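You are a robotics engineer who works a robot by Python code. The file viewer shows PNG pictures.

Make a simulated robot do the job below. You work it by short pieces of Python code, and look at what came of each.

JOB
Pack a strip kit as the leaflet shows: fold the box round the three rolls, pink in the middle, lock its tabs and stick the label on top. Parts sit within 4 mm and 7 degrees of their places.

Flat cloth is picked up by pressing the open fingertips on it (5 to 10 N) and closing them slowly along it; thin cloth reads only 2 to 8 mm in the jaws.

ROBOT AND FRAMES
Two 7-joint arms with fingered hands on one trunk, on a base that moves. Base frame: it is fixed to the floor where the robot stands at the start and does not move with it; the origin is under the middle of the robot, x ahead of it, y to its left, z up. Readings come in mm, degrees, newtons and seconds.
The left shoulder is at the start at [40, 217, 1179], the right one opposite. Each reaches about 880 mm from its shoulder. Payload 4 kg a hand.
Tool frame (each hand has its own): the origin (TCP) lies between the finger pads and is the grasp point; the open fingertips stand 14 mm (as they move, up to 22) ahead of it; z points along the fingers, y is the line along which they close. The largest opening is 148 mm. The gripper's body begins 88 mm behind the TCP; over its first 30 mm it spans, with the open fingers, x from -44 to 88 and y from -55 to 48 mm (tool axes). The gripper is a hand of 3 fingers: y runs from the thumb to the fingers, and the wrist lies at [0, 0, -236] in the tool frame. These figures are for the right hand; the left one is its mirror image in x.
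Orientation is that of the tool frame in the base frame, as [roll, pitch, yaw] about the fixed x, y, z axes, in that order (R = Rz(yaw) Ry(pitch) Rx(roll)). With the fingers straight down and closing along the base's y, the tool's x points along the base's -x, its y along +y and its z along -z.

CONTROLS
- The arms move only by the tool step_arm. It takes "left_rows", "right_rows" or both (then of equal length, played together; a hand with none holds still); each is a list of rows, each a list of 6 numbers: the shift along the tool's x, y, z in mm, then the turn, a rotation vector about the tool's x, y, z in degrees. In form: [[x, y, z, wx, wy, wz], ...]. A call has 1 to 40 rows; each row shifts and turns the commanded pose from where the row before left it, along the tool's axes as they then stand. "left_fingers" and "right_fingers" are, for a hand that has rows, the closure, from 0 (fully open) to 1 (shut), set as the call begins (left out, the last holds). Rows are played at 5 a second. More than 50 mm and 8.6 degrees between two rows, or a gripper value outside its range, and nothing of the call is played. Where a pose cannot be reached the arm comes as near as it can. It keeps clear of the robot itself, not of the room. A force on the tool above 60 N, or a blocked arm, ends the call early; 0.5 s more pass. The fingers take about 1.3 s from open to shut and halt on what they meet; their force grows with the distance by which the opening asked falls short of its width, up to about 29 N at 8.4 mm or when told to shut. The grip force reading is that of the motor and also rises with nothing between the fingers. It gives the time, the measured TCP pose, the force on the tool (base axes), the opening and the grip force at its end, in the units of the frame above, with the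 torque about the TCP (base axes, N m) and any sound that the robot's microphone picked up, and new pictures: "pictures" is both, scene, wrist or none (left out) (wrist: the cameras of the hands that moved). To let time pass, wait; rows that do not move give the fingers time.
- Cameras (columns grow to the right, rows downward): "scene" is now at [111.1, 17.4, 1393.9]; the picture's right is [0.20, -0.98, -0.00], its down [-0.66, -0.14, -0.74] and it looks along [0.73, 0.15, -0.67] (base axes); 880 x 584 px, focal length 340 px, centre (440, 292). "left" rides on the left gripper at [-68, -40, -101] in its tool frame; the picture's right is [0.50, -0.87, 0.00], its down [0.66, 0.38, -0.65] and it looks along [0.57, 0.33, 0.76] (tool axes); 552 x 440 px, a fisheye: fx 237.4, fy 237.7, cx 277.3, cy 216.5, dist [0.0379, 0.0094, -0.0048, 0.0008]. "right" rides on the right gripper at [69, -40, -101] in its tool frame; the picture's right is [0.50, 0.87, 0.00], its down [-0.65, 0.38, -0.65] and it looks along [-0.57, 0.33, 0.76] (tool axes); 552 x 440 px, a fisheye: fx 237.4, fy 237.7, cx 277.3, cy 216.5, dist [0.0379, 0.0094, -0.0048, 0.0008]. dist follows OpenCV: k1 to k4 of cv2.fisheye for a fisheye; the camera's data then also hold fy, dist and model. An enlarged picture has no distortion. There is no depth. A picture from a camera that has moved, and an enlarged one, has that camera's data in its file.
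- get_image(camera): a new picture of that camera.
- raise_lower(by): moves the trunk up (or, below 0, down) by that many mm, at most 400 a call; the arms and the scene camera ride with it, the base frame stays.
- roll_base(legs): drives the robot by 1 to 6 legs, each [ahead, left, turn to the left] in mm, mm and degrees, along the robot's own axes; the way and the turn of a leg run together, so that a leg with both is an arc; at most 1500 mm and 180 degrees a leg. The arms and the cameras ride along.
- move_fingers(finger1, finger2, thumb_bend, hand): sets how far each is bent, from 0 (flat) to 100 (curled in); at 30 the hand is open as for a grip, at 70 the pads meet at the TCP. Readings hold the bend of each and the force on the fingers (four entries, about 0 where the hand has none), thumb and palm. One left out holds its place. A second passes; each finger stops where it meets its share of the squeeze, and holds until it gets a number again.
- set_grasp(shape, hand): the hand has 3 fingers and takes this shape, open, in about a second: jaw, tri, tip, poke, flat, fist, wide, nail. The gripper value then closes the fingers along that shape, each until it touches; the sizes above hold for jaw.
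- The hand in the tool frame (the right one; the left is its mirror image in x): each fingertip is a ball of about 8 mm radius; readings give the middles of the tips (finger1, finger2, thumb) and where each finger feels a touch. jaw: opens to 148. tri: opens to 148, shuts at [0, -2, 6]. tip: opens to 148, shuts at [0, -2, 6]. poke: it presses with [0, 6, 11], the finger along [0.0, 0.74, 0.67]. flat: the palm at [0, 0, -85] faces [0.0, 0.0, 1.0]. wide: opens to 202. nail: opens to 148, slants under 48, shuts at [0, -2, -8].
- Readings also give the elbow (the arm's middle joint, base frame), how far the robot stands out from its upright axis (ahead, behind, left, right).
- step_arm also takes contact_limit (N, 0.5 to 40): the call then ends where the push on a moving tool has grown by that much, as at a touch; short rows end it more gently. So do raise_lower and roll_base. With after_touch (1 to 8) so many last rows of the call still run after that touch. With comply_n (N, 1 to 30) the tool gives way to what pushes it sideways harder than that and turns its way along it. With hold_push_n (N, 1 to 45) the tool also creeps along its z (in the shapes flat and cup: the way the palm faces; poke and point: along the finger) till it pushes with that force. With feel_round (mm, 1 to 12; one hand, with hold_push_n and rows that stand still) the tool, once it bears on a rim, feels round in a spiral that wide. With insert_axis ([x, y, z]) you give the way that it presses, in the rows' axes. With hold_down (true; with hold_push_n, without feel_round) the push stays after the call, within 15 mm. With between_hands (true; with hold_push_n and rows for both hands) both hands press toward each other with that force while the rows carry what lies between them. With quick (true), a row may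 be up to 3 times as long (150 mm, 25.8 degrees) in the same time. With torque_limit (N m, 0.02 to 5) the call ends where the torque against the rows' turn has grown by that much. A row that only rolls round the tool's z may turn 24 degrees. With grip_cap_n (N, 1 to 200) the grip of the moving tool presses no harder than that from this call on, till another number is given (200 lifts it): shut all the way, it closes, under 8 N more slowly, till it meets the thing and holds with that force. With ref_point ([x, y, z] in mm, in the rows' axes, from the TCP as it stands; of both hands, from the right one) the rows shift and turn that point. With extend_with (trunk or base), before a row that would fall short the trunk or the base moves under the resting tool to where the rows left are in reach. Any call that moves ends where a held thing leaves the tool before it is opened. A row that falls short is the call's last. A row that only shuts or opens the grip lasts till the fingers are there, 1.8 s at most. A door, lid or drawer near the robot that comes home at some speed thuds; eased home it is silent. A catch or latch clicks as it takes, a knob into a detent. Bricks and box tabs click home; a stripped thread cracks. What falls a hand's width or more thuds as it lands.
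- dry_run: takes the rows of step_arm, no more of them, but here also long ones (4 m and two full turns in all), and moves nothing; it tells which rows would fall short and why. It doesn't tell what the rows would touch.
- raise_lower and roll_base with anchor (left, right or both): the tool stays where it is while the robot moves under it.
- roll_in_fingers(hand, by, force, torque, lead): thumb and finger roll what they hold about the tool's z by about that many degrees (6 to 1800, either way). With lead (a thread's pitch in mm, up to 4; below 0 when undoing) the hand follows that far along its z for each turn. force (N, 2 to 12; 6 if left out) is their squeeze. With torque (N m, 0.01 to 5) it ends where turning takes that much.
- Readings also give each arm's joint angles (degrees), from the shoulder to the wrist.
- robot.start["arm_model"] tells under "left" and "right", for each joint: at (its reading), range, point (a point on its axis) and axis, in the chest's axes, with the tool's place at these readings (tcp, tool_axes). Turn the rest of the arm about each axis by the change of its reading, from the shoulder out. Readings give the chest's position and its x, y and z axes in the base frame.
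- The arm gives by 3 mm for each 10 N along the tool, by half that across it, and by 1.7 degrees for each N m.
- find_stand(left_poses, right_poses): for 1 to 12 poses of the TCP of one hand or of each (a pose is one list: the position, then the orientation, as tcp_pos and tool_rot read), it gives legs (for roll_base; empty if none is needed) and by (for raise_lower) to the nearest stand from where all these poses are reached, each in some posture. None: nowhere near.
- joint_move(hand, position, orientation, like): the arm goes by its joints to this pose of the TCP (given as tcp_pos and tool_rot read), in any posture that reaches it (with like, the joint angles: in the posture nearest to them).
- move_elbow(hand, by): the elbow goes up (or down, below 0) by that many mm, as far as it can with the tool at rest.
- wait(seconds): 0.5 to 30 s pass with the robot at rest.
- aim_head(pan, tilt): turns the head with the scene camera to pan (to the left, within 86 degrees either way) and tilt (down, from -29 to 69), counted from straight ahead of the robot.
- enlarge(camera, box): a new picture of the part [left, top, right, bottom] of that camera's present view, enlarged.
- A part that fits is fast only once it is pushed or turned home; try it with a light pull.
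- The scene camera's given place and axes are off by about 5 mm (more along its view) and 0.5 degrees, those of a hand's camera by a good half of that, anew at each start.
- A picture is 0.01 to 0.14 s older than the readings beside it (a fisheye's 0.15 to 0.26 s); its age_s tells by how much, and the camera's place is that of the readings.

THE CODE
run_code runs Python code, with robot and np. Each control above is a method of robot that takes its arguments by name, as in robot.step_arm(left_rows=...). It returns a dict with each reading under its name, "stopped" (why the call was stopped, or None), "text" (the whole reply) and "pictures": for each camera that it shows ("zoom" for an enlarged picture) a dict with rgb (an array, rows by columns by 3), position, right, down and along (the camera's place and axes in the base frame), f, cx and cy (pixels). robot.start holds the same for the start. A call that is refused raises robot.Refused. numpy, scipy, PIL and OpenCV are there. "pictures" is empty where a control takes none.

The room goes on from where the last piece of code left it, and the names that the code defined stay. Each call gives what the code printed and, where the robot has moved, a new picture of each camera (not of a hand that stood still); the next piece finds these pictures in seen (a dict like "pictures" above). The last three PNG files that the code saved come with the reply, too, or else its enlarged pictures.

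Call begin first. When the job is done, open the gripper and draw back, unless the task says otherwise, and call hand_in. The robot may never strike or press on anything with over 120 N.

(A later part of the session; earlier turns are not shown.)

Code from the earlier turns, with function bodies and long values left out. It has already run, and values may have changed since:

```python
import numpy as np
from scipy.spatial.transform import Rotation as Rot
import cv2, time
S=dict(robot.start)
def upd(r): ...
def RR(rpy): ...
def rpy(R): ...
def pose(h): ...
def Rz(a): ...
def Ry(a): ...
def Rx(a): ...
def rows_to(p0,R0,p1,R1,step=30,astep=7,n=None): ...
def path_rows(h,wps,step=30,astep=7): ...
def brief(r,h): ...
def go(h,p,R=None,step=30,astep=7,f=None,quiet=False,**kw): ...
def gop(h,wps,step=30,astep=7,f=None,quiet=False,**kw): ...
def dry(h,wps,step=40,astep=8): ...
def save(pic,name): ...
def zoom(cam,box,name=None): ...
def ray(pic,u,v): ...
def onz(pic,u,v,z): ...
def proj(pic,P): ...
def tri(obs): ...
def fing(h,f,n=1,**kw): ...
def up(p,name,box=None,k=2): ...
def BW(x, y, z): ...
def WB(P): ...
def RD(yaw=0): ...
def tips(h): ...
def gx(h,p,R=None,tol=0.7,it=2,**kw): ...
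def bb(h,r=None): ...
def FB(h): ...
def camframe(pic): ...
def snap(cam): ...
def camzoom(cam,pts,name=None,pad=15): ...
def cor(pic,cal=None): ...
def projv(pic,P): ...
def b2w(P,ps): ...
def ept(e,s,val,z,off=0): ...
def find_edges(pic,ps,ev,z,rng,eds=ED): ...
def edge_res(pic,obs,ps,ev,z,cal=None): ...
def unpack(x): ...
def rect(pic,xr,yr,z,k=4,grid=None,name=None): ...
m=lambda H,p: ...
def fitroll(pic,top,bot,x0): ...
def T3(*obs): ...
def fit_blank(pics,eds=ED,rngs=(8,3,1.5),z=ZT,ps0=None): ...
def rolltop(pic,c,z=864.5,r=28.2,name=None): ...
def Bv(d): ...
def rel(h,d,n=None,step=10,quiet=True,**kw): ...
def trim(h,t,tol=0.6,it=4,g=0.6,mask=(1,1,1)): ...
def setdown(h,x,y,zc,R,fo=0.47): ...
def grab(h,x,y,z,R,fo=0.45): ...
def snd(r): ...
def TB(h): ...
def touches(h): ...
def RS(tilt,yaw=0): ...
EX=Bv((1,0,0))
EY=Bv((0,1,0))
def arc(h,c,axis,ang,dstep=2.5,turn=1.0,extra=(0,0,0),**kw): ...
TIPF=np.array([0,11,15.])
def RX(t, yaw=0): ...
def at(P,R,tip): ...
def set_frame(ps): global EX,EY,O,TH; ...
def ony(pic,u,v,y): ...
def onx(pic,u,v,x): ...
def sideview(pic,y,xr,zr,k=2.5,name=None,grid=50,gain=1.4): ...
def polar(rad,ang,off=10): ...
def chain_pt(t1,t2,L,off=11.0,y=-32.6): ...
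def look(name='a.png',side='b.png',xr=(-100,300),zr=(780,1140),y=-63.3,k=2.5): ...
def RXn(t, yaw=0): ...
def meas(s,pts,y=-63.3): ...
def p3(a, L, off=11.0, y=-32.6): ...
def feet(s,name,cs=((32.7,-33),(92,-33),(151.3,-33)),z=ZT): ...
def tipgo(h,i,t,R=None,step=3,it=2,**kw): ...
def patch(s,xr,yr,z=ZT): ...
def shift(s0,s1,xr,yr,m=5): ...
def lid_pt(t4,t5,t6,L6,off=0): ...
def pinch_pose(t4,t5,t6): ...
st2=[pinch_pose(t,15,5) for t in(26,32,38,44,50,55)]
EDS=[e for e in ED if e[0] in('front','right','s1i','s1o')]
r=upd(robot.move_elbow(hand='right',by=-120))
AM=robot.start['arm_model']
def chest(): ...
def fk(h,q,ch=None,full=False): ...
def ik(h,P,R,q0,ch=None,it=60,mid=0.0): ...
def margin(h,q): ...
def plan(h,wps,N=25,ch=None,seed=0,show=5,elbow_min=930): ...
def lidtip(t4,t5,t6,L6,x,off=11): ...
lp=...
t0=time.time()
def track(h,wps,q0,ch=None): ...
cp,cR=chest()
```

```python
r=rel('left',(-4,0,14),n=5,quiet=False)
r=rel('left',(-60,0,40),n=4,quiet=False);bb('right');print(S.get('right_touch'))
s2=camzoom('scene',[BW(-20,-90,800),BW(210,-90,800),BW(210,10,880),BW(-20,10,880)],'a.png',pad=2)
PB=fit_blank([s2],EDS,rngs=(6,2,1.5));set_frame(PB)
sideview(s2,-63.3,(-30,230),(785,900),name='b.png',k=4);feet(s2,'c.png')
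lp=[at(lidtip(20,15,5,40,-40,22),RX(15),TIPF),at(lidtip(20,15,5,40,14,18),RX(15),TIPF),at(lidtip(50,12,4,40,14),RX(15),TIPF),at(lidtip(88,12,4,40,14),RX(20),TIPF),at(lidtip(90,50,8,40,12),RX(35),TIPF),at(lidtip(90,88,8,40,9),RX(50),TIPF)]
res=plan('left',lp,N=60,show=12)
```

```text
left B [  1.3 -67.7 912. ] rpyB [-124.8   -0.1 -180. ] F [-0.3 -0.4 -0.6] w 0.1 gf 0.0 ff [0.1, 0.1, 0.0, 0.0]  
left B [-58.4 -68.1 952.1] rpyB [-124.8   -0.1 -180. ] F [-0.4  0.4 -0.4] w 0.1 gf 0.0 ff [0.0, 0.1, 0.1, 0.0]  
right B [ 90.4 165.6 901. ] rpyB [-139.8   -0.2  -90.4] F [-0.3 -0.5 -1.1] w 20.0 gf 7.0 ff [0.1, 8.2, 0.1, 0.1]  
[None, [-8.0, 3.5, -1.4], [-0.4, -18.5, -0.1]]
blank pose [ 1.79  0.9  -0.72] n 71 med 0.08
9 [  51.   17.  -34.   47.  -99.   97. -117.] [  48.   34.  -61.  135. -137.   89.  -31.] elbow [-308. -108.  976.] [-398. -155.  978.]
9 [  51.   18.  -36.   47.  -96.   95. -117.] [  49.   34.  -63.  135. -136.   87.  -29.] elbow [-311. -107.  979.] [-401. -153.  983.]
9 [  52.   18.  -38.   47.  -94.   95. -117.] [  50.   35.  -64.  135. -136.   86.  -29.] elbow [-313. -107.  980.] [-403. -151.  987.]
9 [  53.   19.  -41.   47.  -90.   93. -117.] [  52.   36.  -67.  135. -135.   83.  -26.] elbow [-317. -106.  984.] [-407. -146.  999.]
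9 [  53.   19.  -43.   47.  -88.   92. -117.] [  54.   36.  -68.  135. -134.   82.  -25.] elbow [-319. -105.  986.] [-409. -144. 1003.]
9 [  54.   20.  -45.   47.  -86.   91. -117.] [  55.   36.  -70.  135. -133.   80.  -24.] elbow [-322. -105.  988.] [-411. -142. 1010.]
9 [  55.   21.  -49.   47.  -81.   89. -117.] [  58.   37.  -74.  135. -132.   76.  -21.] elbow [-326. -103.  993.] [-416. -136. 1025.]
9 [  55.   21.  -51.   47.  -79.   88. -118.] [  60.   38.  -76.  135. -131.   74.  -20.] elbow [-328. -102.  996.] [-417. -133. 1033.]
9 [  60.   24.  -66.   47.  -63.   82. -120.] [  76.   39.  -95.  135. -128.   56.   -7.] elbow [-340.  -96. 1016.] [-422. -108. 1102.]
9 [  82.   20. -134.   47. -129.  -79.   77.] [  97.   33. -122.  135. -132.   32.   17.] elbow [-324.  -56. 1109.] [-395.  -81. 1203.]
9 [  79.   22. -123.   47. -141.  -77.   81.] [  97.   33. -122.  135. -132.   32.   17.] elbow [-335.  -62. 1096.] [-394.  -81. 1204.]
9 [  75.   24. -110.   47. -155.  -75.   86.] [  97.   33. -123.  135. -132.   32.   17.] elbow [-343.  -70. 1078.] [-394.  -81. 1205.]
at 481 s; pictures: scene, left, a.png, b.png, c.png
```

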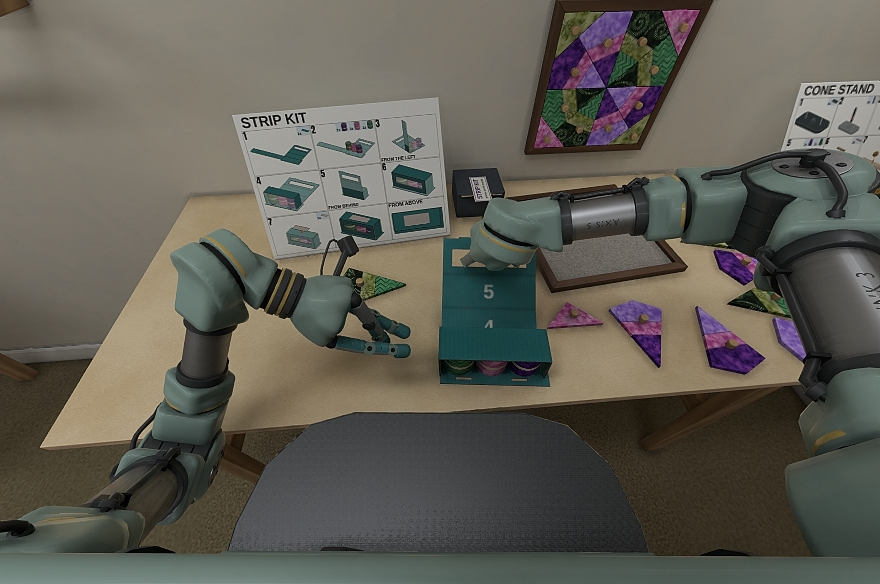

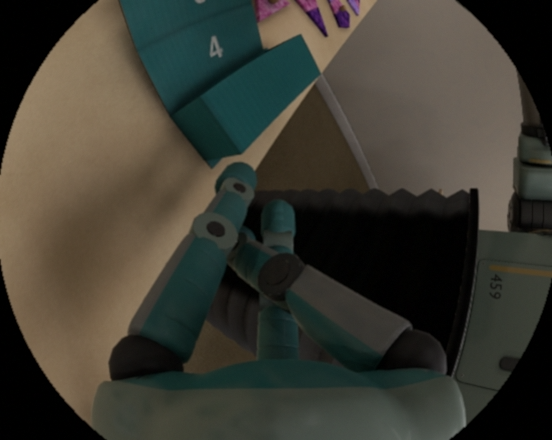

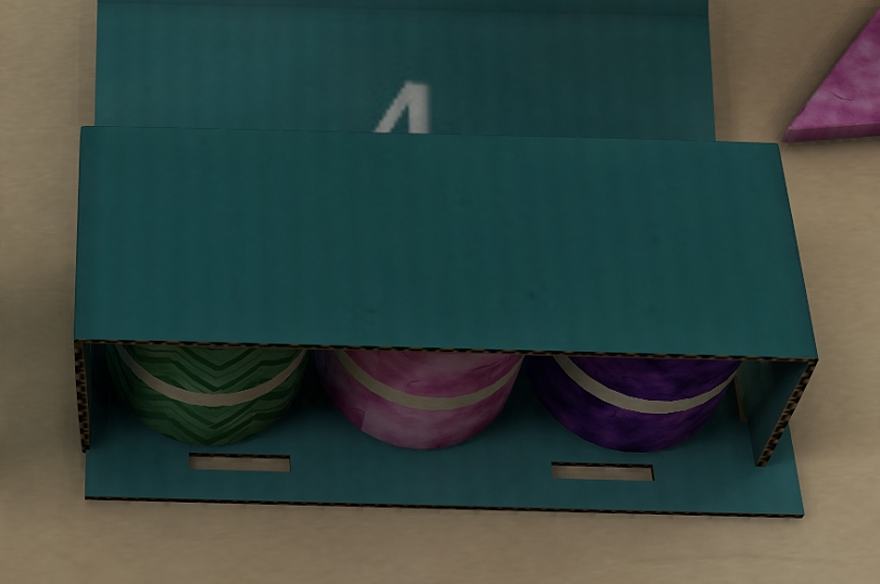

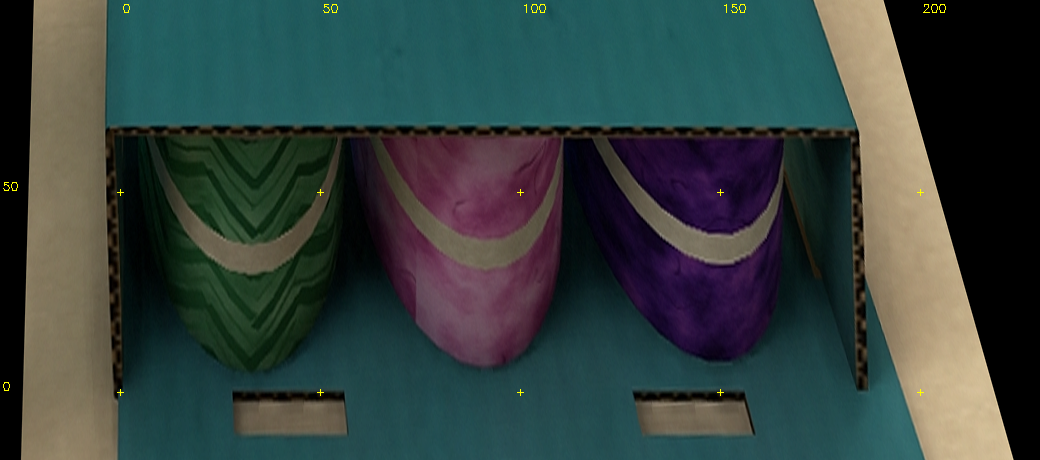

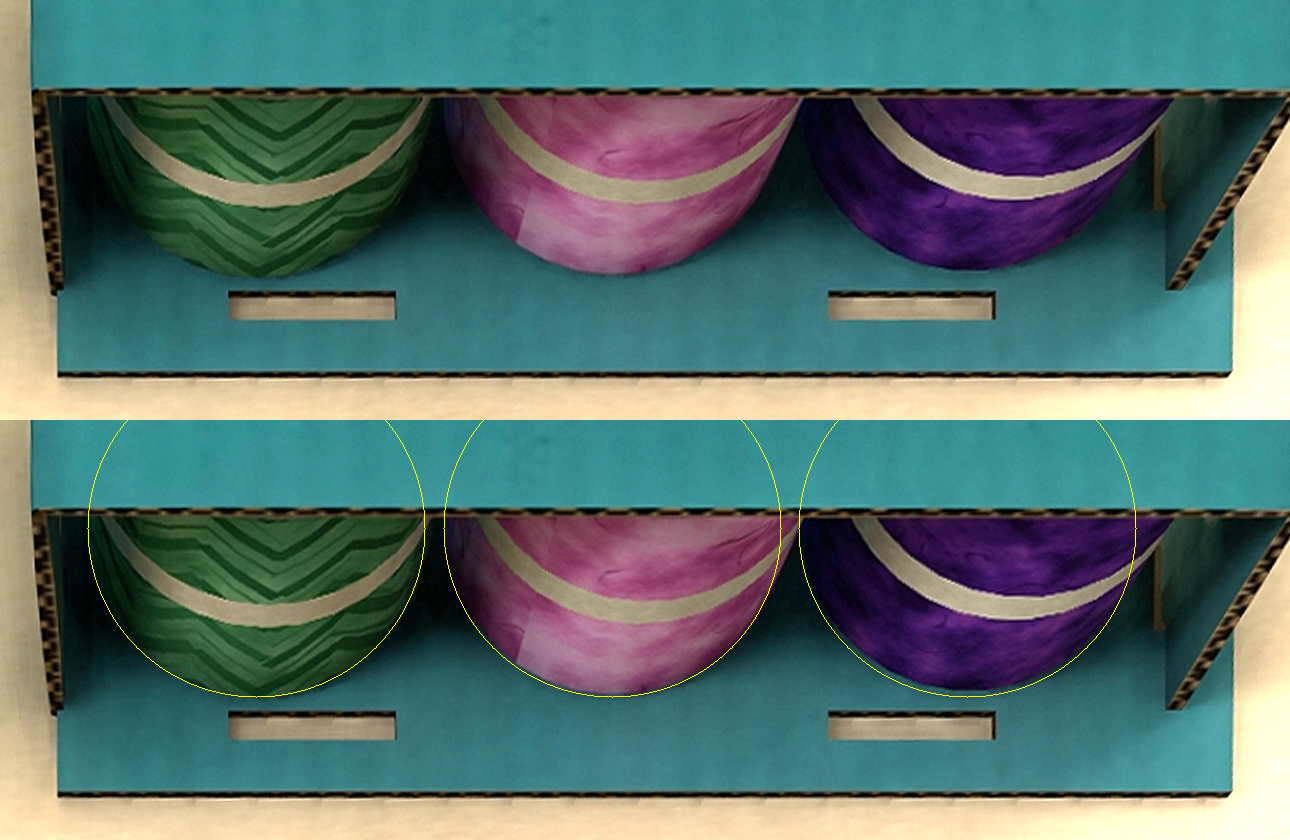

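```python
def el(h): print(h,'elbow',WB(np.array(S[h+'_elbow'])),S[h+'_joint angles'])
el('left')
r=rel('left',(-60,-10,140),step=20,quiet=False);el('left')
r=rel('left',(-130,0,20),step=20,quiet=False);el('left')
P=BW(-270,20,1080);R=RX(20)
q,ok=ik('left',P,R,[58,22,-58,60,-72,85,-119],mid=0.1);print(ok,q,WB(fk('left',q,full=True)[2][3]))
q0=np.array(S['left_joint angles'])
print(np.array([WB(fk('left',q0+(q-q0)*u)[0]) for u in np.linspace(0,1,9)]))
```

```text
left elbow [-348.4 -238.1  880.5] [23.7, 22.2, -10.5, 130.5, 127.3, -123.0, -166.0]
left B [-117.9  -78.9 1093.6] rpyB [-124.8   -0.1 -179.3] F [-0.1  0.1  0.7] w 0.1 gf 0.1 ff [0.0, 0.0, 0.1, 0.1]  
left elbow [-437.4 -174.8 1000. ] [45.4, 38.1, -9.5, 131.6, 146.7, -114.9, -154.2]
left B [-239.6  -79.2 1110.6] rpyB [-124.8   -0.1 -179.4] F [ 0.1 -0.7  0.8] w 0.1 gf 0.2 ff [0.0, 0.0, 0.0, 0.0]  left hand out of reach, approached as far as the arm can: row 7 (row 7: joint 5, 7 at its end (1 is at the shoulder); short by 10.0 mm and 0.0 degrees)
left elbow [-520.  -254.3 1040.7] [39.1, 56.5, -0.5, 118.7, 164.3, -118.2, -172.0]
True [  58.3   65.8  -47.5   89.6  -65.1   95.5 -101.1] [-538.7 -249.9 1105.9]
[[-239.7  -84.5 1113. ]
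 [-245.1   24.3 1135. ]
 [-289.8  125.6 1174.4]
 [-345.2  182.9 1236.5]
 [-367.9  185.9 1302.4]
 [-338.4  152.1 1332.8]
 [-281.6  107.3 1296.1]
 [-247.8   64.2 1197.4]
 [-270.    20.  1080. ]]
at 486 s; pictures: scene, left
```

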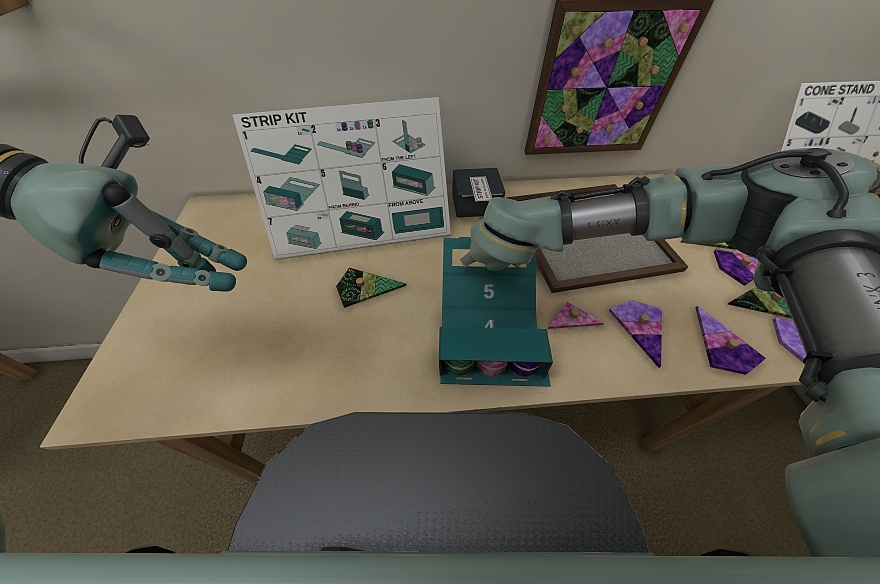

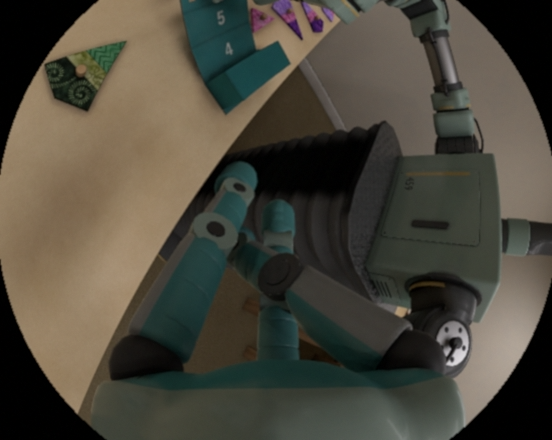

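```python
def jm(h,P,R,like):
    r=upd(robot.joint_move(hand=h,position=[float(v) for v in P],orientation=[float(v) for v in rpy(R)],like=[float(v) for v in like]));bb(h,r);el(h);return r
jm('left',P,R,q);bb('right');print(S.get('right_touch'))
lp=[at(lidtip(20,15,5,40,-40,22),RX(15),TIPF),at(lidtip(20,15,5,40,14,18),RX(15),TIPF),at(lidtip(50,12,4,40,14),RX(15),TIPF),at(lidtip(88,12,4,40,14),RX(20),TIPF),at(lidtip(90,50,8,40,12),RX(35),TIPF),at(lidtip(90,88,8,40,9),RX(50),TIPF)]
dry('left',lp);print(lidtip(20,15,5,40,-40,22))
```

```text
left B [-271.    19.7 1079. ] rpyB [-109.9    0.   179.9] F [ 0.4  0.1 -0.9] w 0.1 gf 0.1 ff [0.0, 0.0, 0.0, 0.0]  
left elbow [-538.7 -256.2 1106.4] [57.8, 66.6, -46.9, 91.0, -64.6, 94.9, -100.5]
right B [ 86.4 166.7 900.3] rpyB [-139.8   -0.3  -89.7] F [ 0.2 -0.5  0.4] w 20.1 gf 6.8 ff [0.0, 8.4, 0.1, 0.0]  
[None, [-7.9, 3.2, -1.4], [-0.3, -18.4, -0.8]]
every row is in reach
left fingertips at the last pose, as now bent (base frame): [[541.0, -63.0, 881.0], [514.0, -76.0, 886.0], [517.0, -37.0, 889.0]]
(-40, np.float64(168.8819307999747), np.float64(873.5435090928654))
at 492 s; pictures: scene, left
```

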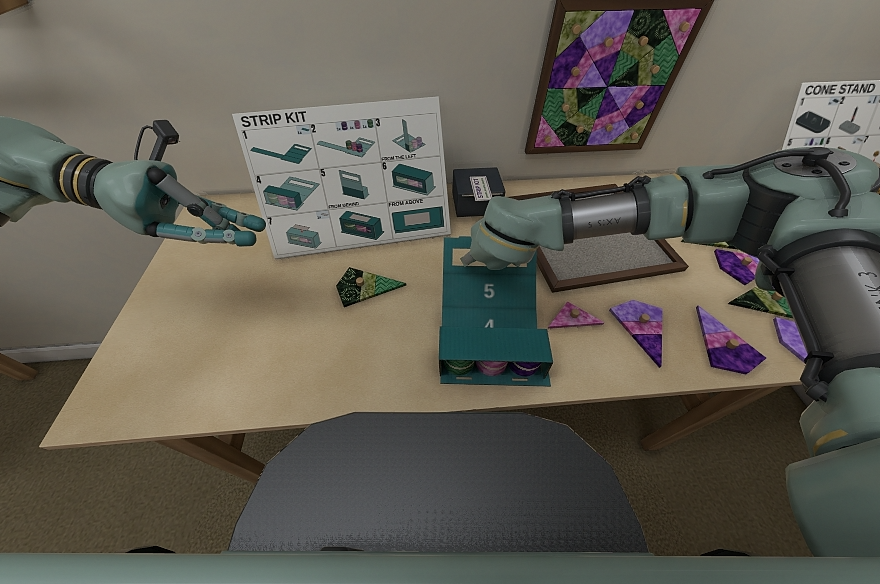

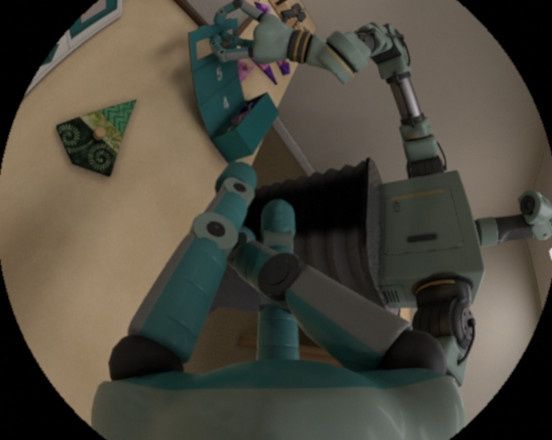

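```python
r=gop('left',[at((-60,170,930),RX(15),TIPF),at(lidtip(20,15,5,40,-35,28),RX(12),TIPF)],step=20,quiet=True);bb('left',r);el('left');print(TB('left'))
w=snap('left');z=camzoom('left',[BW(0,100,830),BW(0,200,930),BW(60,200,930),BW(-30,150,860)],'a.png',pad=10)
r=gop('left',[at(lidtip(20,15,5,40,13,27),RX(12),TIPF)],step=5,quiet=True,contact_limit=2.5);bb('left',r);print(TB('left'))
z=camzoom('left',[BW(0,100,830),BW(0,200,930),BW(60,200,930),BW(-30,150,860)],'b.png',pad=10)
```

```text
left B [-48.  173.7 883.2] rpyB [-102.2   -0.2  179.9] F [-0.  -0.1 -0.1] w 0.1 gf 0.0 ff [0.0, 0.1, 0.1, 0.0]  
left elbow [-326.9  -99.   994.2] [55.9, 21.4, -55.6, 45.6, -71.6, 86.9, -121.0]
[[-35.7 189.1 866.1]
 [-34.8 158.7 872. ]
 [-66.7 173.2 852.5]]
left B [  1.2 171.6 884.6] rpyB [-102.2   -0.2  179.8] F [0.3 0.  0.3] w 0.1 gf 0.0 ff [0.0, 0.0, 0.0, 0.0]  
[[ 13.6 187.  867.5]
 [ 14.4 156.6 873.4]
 [-17.5 171.2 853.9]]
at 499 s; pictures: scene, left, a.png, b.png
```

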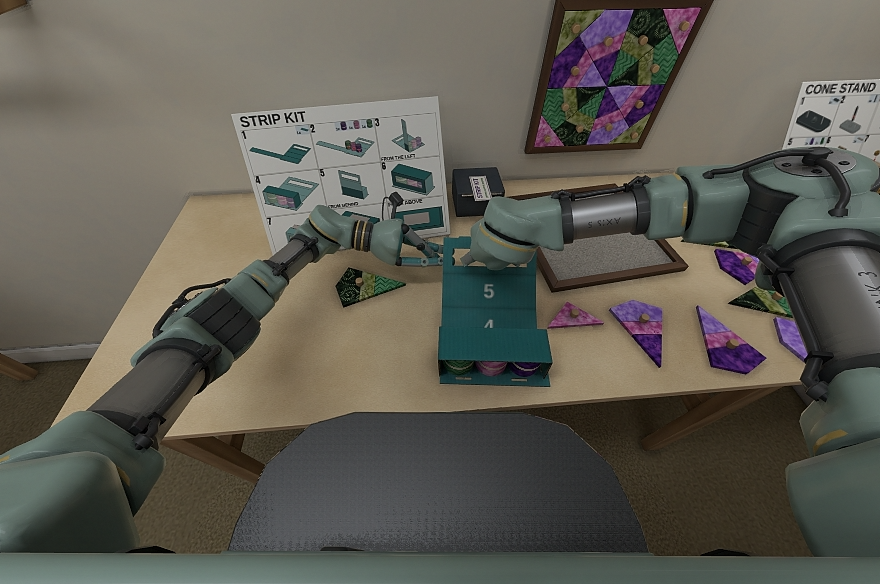

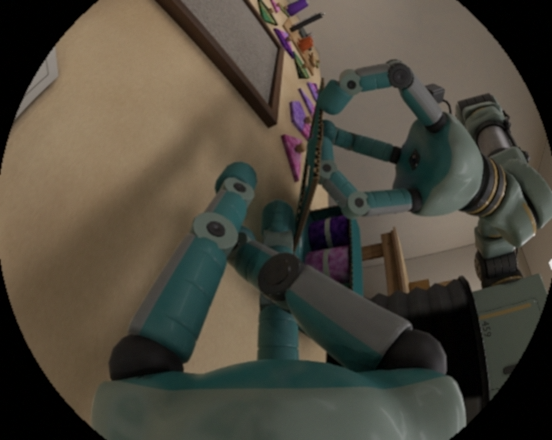

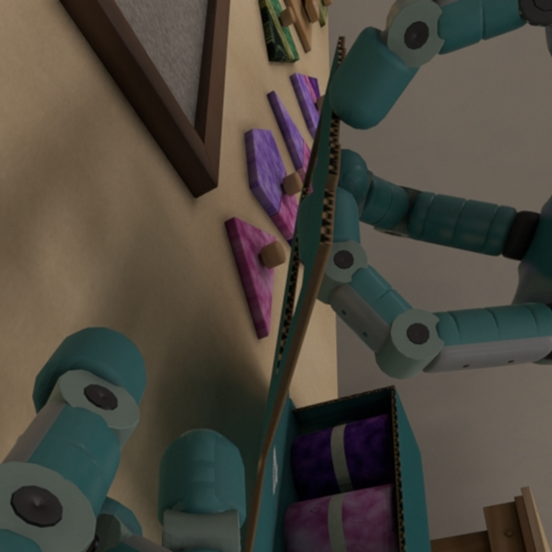

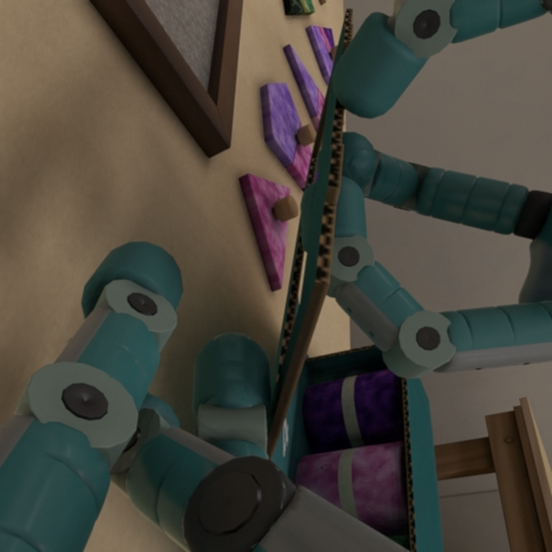

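```python
r=fing('right',0.66,4);bb('right',r)
r=upd(robot.step_arm(right_rows=[[0,0,-8,0,0,0]]*7));bb('right',r);bb('left');print(S.get('left_touch'))
def RXd(t,yaw=0): # right hand pointing -x(B), tool y down
    return Rz(yaw)@Rot.from_rotvec(EY*np.radians(90-t)).as_matrix()@RD(180)
RF=np.array([[13,12.8,15.3],[-14.4,7.6,14.5],[-0.3,33.8,-10.3]])
wps=[(BW(200,60,990),Rot.from_rotvec(EX*np.radians(15)).as_matrix()@RD(130)),at((230,-54,930),RXd(35),RF[0]),at((168,-54,895),RXd(30),RF[0])]
dry('right',wps)
```

```text
right B [ 87.8 166.8 900.9] rpyB [-140.    -0.2  -89.8] F [-0.2  0.1 -0.7] w 50.1 gf 0.1 ff [0.0, 0.0, 0.0, 0.0]  
right B [ 88.9 131.3 943.3] rpyB [-139.7   -0.2  -89.7] F [-0.1 -0.6  0.2] w 50.1 gf 0.1 ff [0.0, 0.0, 0.0, 0.0]  
left B [  1.3 171.9 884.8] rpyB [-102.2   -0.2  179.8] F [-0.7  1.2 -0.2] w 0.1 gf 0.1 ff [0.0, 0.6, 0.0, 0.0]  
[None, [23.7, 5.1, -1.7], None]
every row is in reach
right fingertips at the last pose, as now bent (base frame): [[645.0, -220.0, 903.0], [591.0, -238.0, 902.0], [611.0, -205.0, 946.0]]
at 504 s; pictures: scene, right
```

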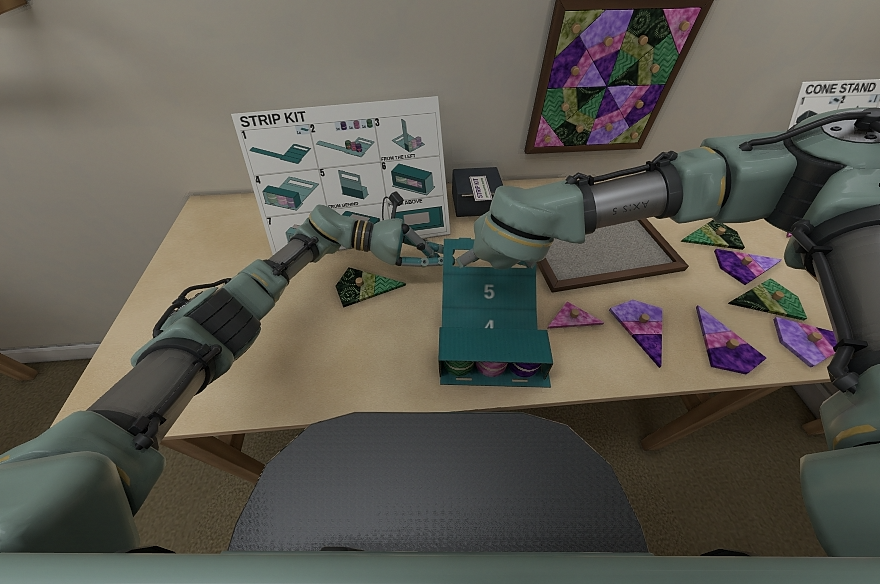

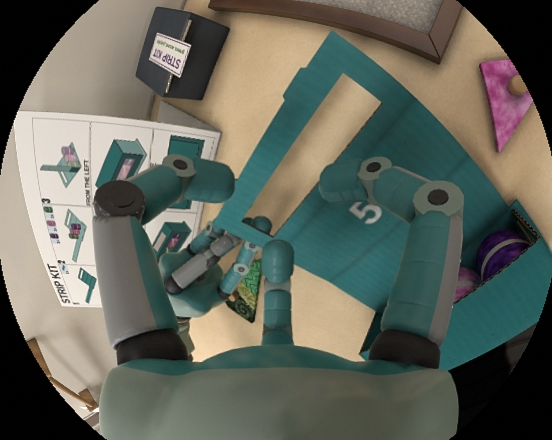

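```python
r=gop('right',wps[:1],quiet=True);bb('right',r)
r=upd(robot.set_grasp(shape='flat',hand='right'));r=upd(robot.wait(seconds=0.6));RF=np.array(r['right_fingertips']);print(RF)
wps=[at((230,-54,930),RXd(35),RF[0]),at((168,-55,895),RXd(30),RF[0])]
r=gop('right',wps,step=20,quiet=True);bb('right',r);el('right');tipgo('right',0,(168,-55,890));print(TB('right'))
r=rel('right',(0,0,-14),n=12,contact_limit=3,quiet=False);print(TB('right'),r['right_finger forces'])
r=upd(robot.step_arm(right_rows=[[0]*6]*6,hold_push_n=6,hold_down=True,insert_axis=list(map(float,pose('right')[1].T@[0,0,-1]))));bb('right',r);print(TB('right'),r.get('right_touch'));bb('left')
s2=camzoom('scene',[BW(-20,-90,800),BW(210,-90,800),BW(210,10,880),BW(-20,10,880)],'a.png',pad=2)
PB=fit_blank([s2],EDS,rngs=(6,2,1.5))
```

```text
right B [200.2  59.9 989.5] rpyB [-168.5   -9.3  -50.9] F [ 1.1 -0.1 -0.8] w 50.1 gf 0.1 ff [0.1, 0.1, 0.1, 0.0]  
[[ 11.8  12.   14. ]
 [-15.1   8.2  15.2]
 [  0.3  33.7 -10.6]]
right B [173.4 -67.4 909.9] rpyB [-120.4    0.1    0.2] F [ 0.5  0.3 -0.5] w 142.0 gf 0.1 ff [0.1, 0.0, 0.0, 0.0]  
right elbow [ 562.9 -247.1 1146.5] [81.1, 73.5, -109.3, 121.4, -50.1, 39.3, -94.6]
[[167.6 -53.7 891. ]
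 [165.5 -81.6 894.1]
 [200.6 -66.1 885.1]]
right B [175.  -65.7 897.8] rpyB [-120.2    0.     0.2] F [-1.  -0.4  1.7] w 142.0 gf 0.0 ff [2.4, 0.0, 0.0, 0.1] STOP stopped in row 12 (right hand): the force on the tool changed by as much as was asked; the commanded pose now lies on the row's line, as far along as the tool got 
[[168.3 -53.7 881.7]
 [166.1 -80.9 883.1]
 [201.2 -65.3 874. ]] [2.4, 0.0, 0.0, 0.1, 0.0, 0.0]
right B [175.2 -66.  897.6] rpyB [-120.    -0.2   -0.1] F [1.2 1.4 6.4] w 0.1 gf 0.0 ff [6.4, 0.1, 0.0, 0.0]  
[[166.9 -55.  881.2]
 [166.1 -81.  882.8]
 [201.2 -65.6 873.7]] [[11.8, 15.8, 22.9], None, None]
left B [  2.8 170.4 884.9] rpyB [-101.8    0.5  179.7] F [ 0.1 -0.4 -1.2] w 0.1 gf 0.1 ff [0.0, 0.5, 0.1, 0.0]  
blank pose [ 1.91 -5.56  0.01] n 71 med 0.05
at 518 s; pictures: scene, right, a.png
```

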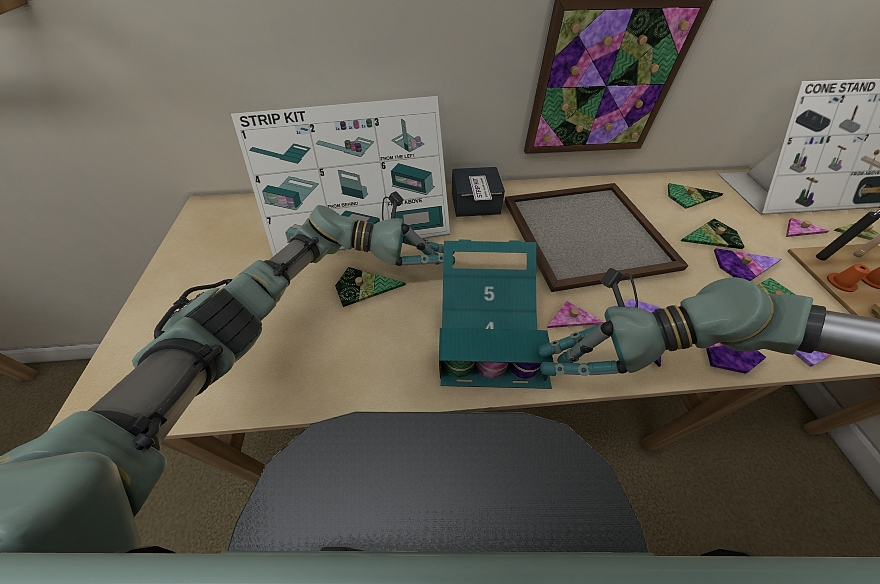

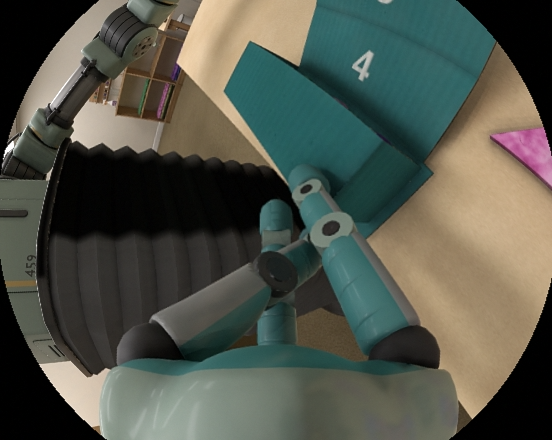

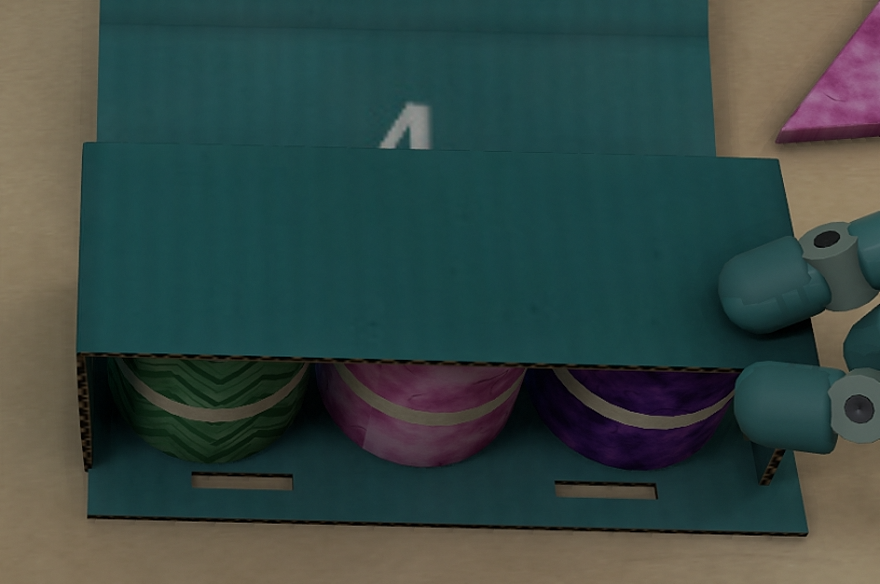

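```python
set_frame(PB)
LF=np.array(S['left_fingertips']);print(LF,TB('left'))
F2=LF[1]
def lw(t4,t5,t6,L6,x,t,yaw=0,off=11): return at(lidtip(t4,t5,t6,L6,x,off),RX(t,yaw),F2)
wps=[lw(22,13,4,36,12,12),lw(32,13,4,36,12,12),lw(42,13,4,36,12,12),lw(52,13,4,36,12,12),lw(62,13,4,36,12,14,-3),lw(72,13,4,36,11,16,-6),lw(82,13,4,36,11,18,-9)]
r=gop('left',wps[:4],step=6,astep=2,quiet=True);bb('left',r);print(r.get('left_touch'));bb('right')
if not r['stopped']:
    r=gop('left',wps[4:],step=6,astep=2,quiet=True);bb('left',r);print(r.get('left_touch'));bb('right');el('left')
s=camzoom('scene',[BW(-60,-90,800),BW(220,-90,800),BW(220,60,1030),BW(-60,60,1030)],'a.png',pad=2)
w=camzoom('right',[BW(184,-80,800),BW(184,60,800),BW(184,0,1010),BW(184,-60,900)],'b.png',pad=10)
```

```text
[[-15.5  14.1  15.6]
 [ 14.3   7.2  15.2]
 [  0.4  34.  -11.8]] [[ 13.4 191.5 868. ]
 [ 14.3 161.7 874.6]
 [-17.5 175.9 854. ]]
left B [ -2.  113.3 958.9] rpyB [-101.8   -0.1 -179.7] F [-0.7  1.4  0.2] w 0.1 gf 0.0 ff [0.0, 0.5, 0.0, 0.0]  
[None, [28.1, 8.1, -0.1], None]
right B [174.4 -62.7 899.9] rpyB [-120.1   -0.1    0.1] F [ 0.6 -0.1  5.4] w 142.2 gf 0.1 ff [5.6, 0.1, 0.0, 0.0]  
left B [ -1.6  25.2 988.9] rpyB [-108.     0.2  170.7] F [-0.3  1.3 -0.2] w 0.1 gf 0.1 ff [0.1, 0.6, 0.0, 0.0]  
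[None, [20.1, 5.4, 14.4], None]
right B [174.5 -62.8 899.7] rpyB [-120.1   -0.1    0.1] F [ 1.2 -0.5  4.6] w 0.1 gf 0.0 ff [5.1, 0.0, 0.1, 0.1]  
left elbow [-415.4 -135.4 1010.4] [54.0, 36.5, -56.1, 100.7, -77.6, 67.6, -78.1]
at 527 s; pictures: scene, left, a.png, b.png
```

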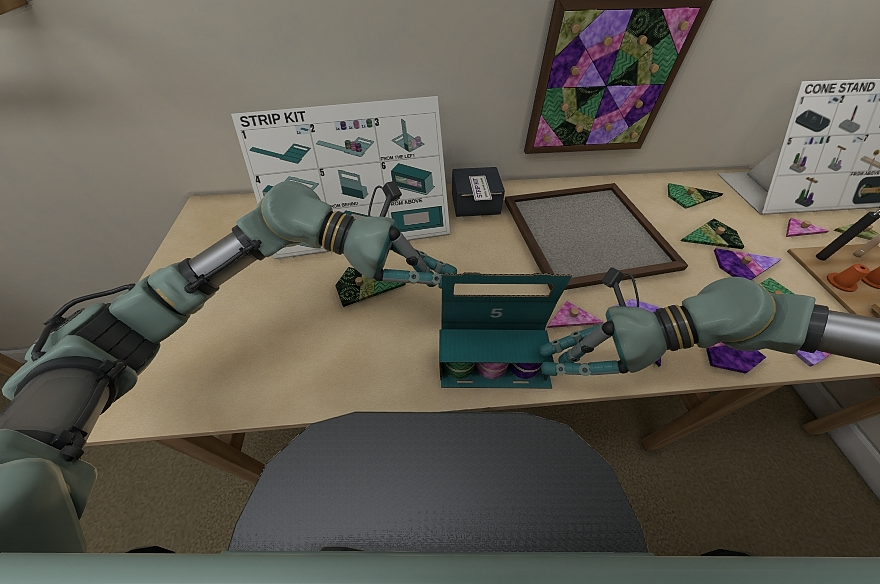

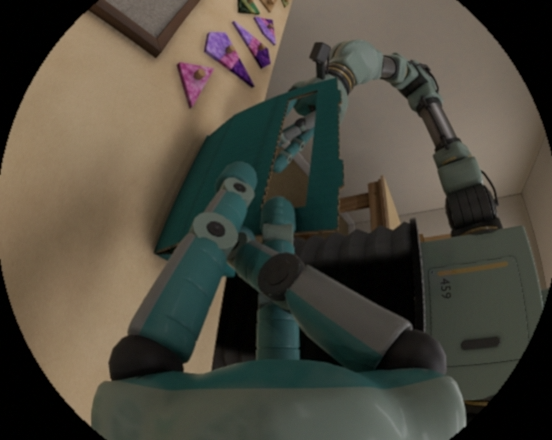

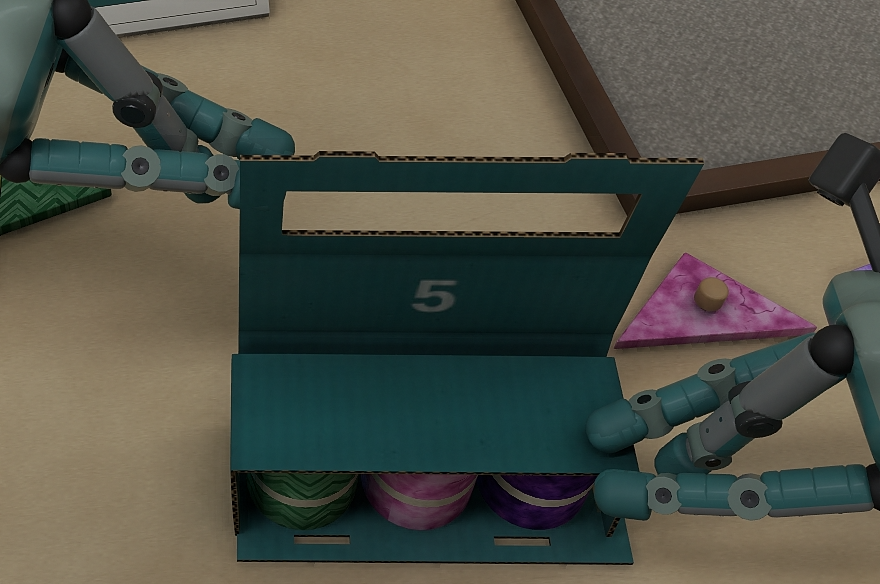

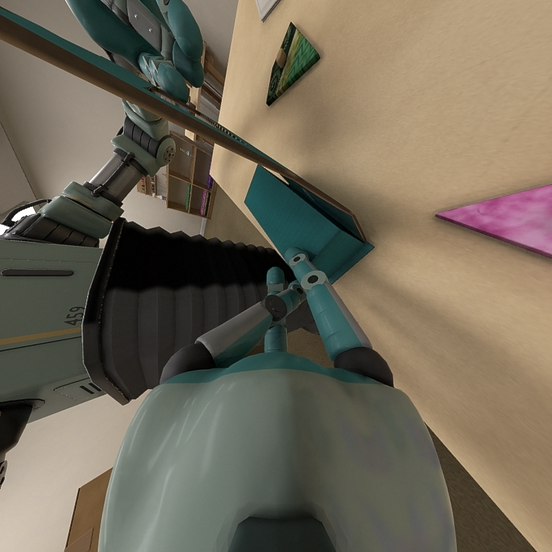

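```python
def refit(name=None,rngs=(5,2,1.5)):
    s2=camzoom('scene',[BW(-20,-90,800),BW(210,-90,800),BW(210,10,880),BW(-20,10,880)],name,pad=2)
    ps=fit_blank([s2],EDS,rngs=rngs);set_frame(ps);return s2
refit()
wps=[lw(89,14,4,34,10,20,-10),lw(90,24,5,30,10,24,-12),lw(90,34,5,25,10,28,-12),lw(90,43,4,15,10,33,-12),lw(90,52,0,0,10,38,-12)]
r=gop('left',wps,step=5,astep=2,quiet=True);bb('left',r);print(r.get('left_touch'),TB('left'));bb('right');el('left')
s=camzoom('scene',[BW(-60,-90,800),BW(220,-90,800),BW(220,60,930),BW(-60,60,930),BW(220,-120,960)],'a.png',pad=2)
w=camzoom('right',[BW(184,-80,800),BW(184,20,800),BW(184,-110,960),BW(184,-60,900)],'b.png',pad=10)
```

```text
blank pose [-0.77 -3.29  1.02] n 71 med 0.05
left B [  7.2 -31.5 941.4] rpyB [-128.2   -0.3  168.2] F [-0.3 -0.9  3.5] w 0.1 gf 0.0 ff [0.0, 4.5, 0.0, 0.0]  
[None, [17.0, 11.9, 20.7], None] [[ 13.8 -17.2 920.6]
 [ 11.1 -47.5 927.8]
 [-22.5 -25.8 922. ]]
right B [173.8 -62.8 900. ] rpyB [-120.1   -0.1   -0.9] F [ 0.9 -1.4  6.2] w 0.1 gf 0.0 ff [7.0, 0.0, 0.0, 0.0]  
left elbow [-424.  -112.8 1038.4] [61.7, 38.1, -68.8, 115.8, -98.9, 67.8, -54.9]
at 532 s; pictures: scene, left, a.png, b.png
```

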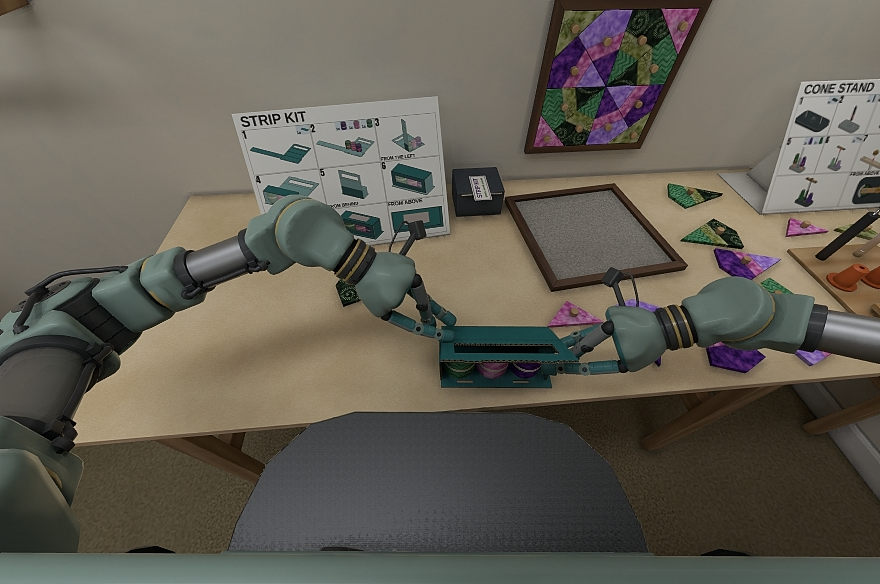

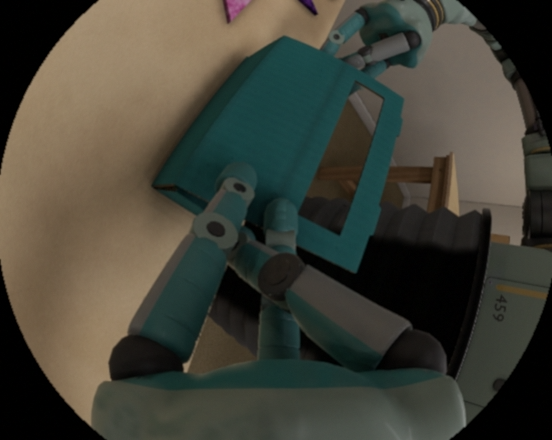

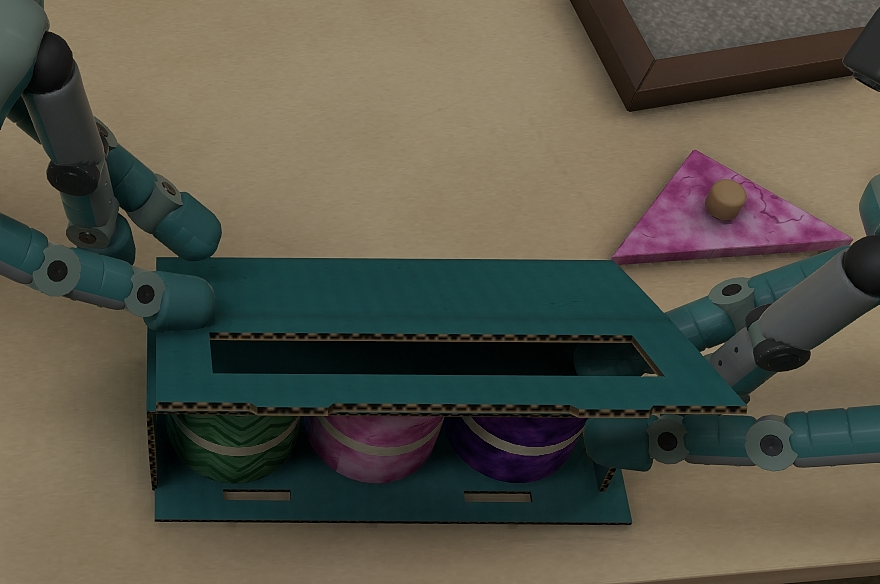

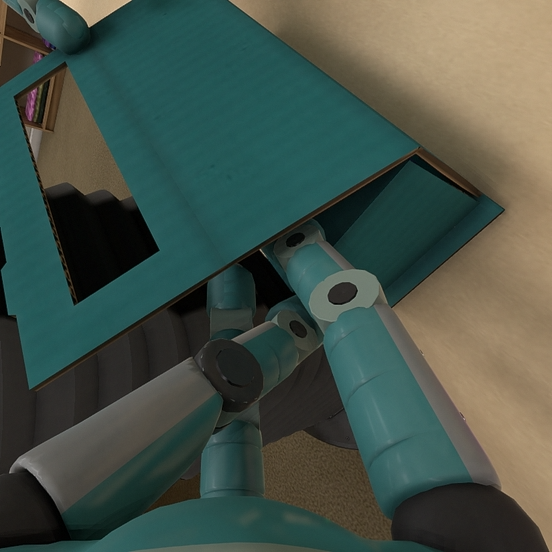

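```python
print('H5',T3((s,612,261),(w,419,150)),onx(w,419,150,184))
print('end',T3((s,745,408),(w,29,389)),onx(w,29,389,184))
print('H4',onx(w,478,196,184))
print(TB('right'),S.get('right_touch'),S['right_finger forces'])
```

```text
H5 (array([184.9,   2.3, 874.9]), array([1.2, 1.2])) [184.    1.3 871.5]
end (array([ 184.2, -106.7,  962.3]), array([1.1, 1.1])) [ 184.  -109.4  961.9]
H4 [184.   -1.2 798.9]
[[167.  -49.5 882.2]
 [164.5 -77.7 885.3]
 [199.9 -62.8 876.2]] [[13.7, 19.4, 22.1], None, None] [7.0, 0.0, 0.0, 0.0, 0.0, 0.1]
at 532 s; pictures: none, as the robot has not moved
```

```python
r=rel('right',(3,0,4),n=3)
r=upd(robot.step_arm(right_rows=[[0,0,-6,0,0,0]]*10));bb('right',r);bb('left')
wps=[lw(90,62,0,-2,10,42,-9),lw(90,74,0,-4,10,46,-5),lw(90,86,0,-6,10,50,0)]
r=gop('left',wps,step=3,astep=2,quiet=True);bb('left',r);print(r.get('left_touch'),TB('left'))
s=camzoom('scene',[BW(-60,-140,800),BW(220,-140,800),BW(220,40,900),BW(-60,40,900),BW(220,-140,900)],'a.png',pad=2)
w=camzoom('right',[BW(184,-80,800),BW(184,20,800),BW(184,-140,890),BW(100,0,900)],'b.png',pad=10)
```

```text
right B [228.3 -61.4 932.2] rpyB [-120.2    0.    -1. ] F [-0.7  0.1  0.1] w 141.8 gf 0.1 ff [0.1, 0.0, 0.1, 0.0]  
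left B [  9.  -29.5 940.5] rpyB [-128.3   -0.2  168.2] F [-1.2  0.5  1.4] w 0.1 gf 0.1 ff [0.0, 0.9, 0.0, 0.1]  
left B [  5.3 -46.2 903.6] rpyB [-140.     0.2 -180. ] F [-0.5 -0.3  2.1] w 0.1 gf 0.1 ff [2.1, 0.1, 0.0, 0.0]  
[[-11.2, 16.7, 22.5], None, None] [[  6.5 -37.2 886.6]
 [  9.  -61.5 887.2]
 [-28.3 -46.5 890.8]]
at 540 s; pictures: scene, right, left, a.png, b.png
```

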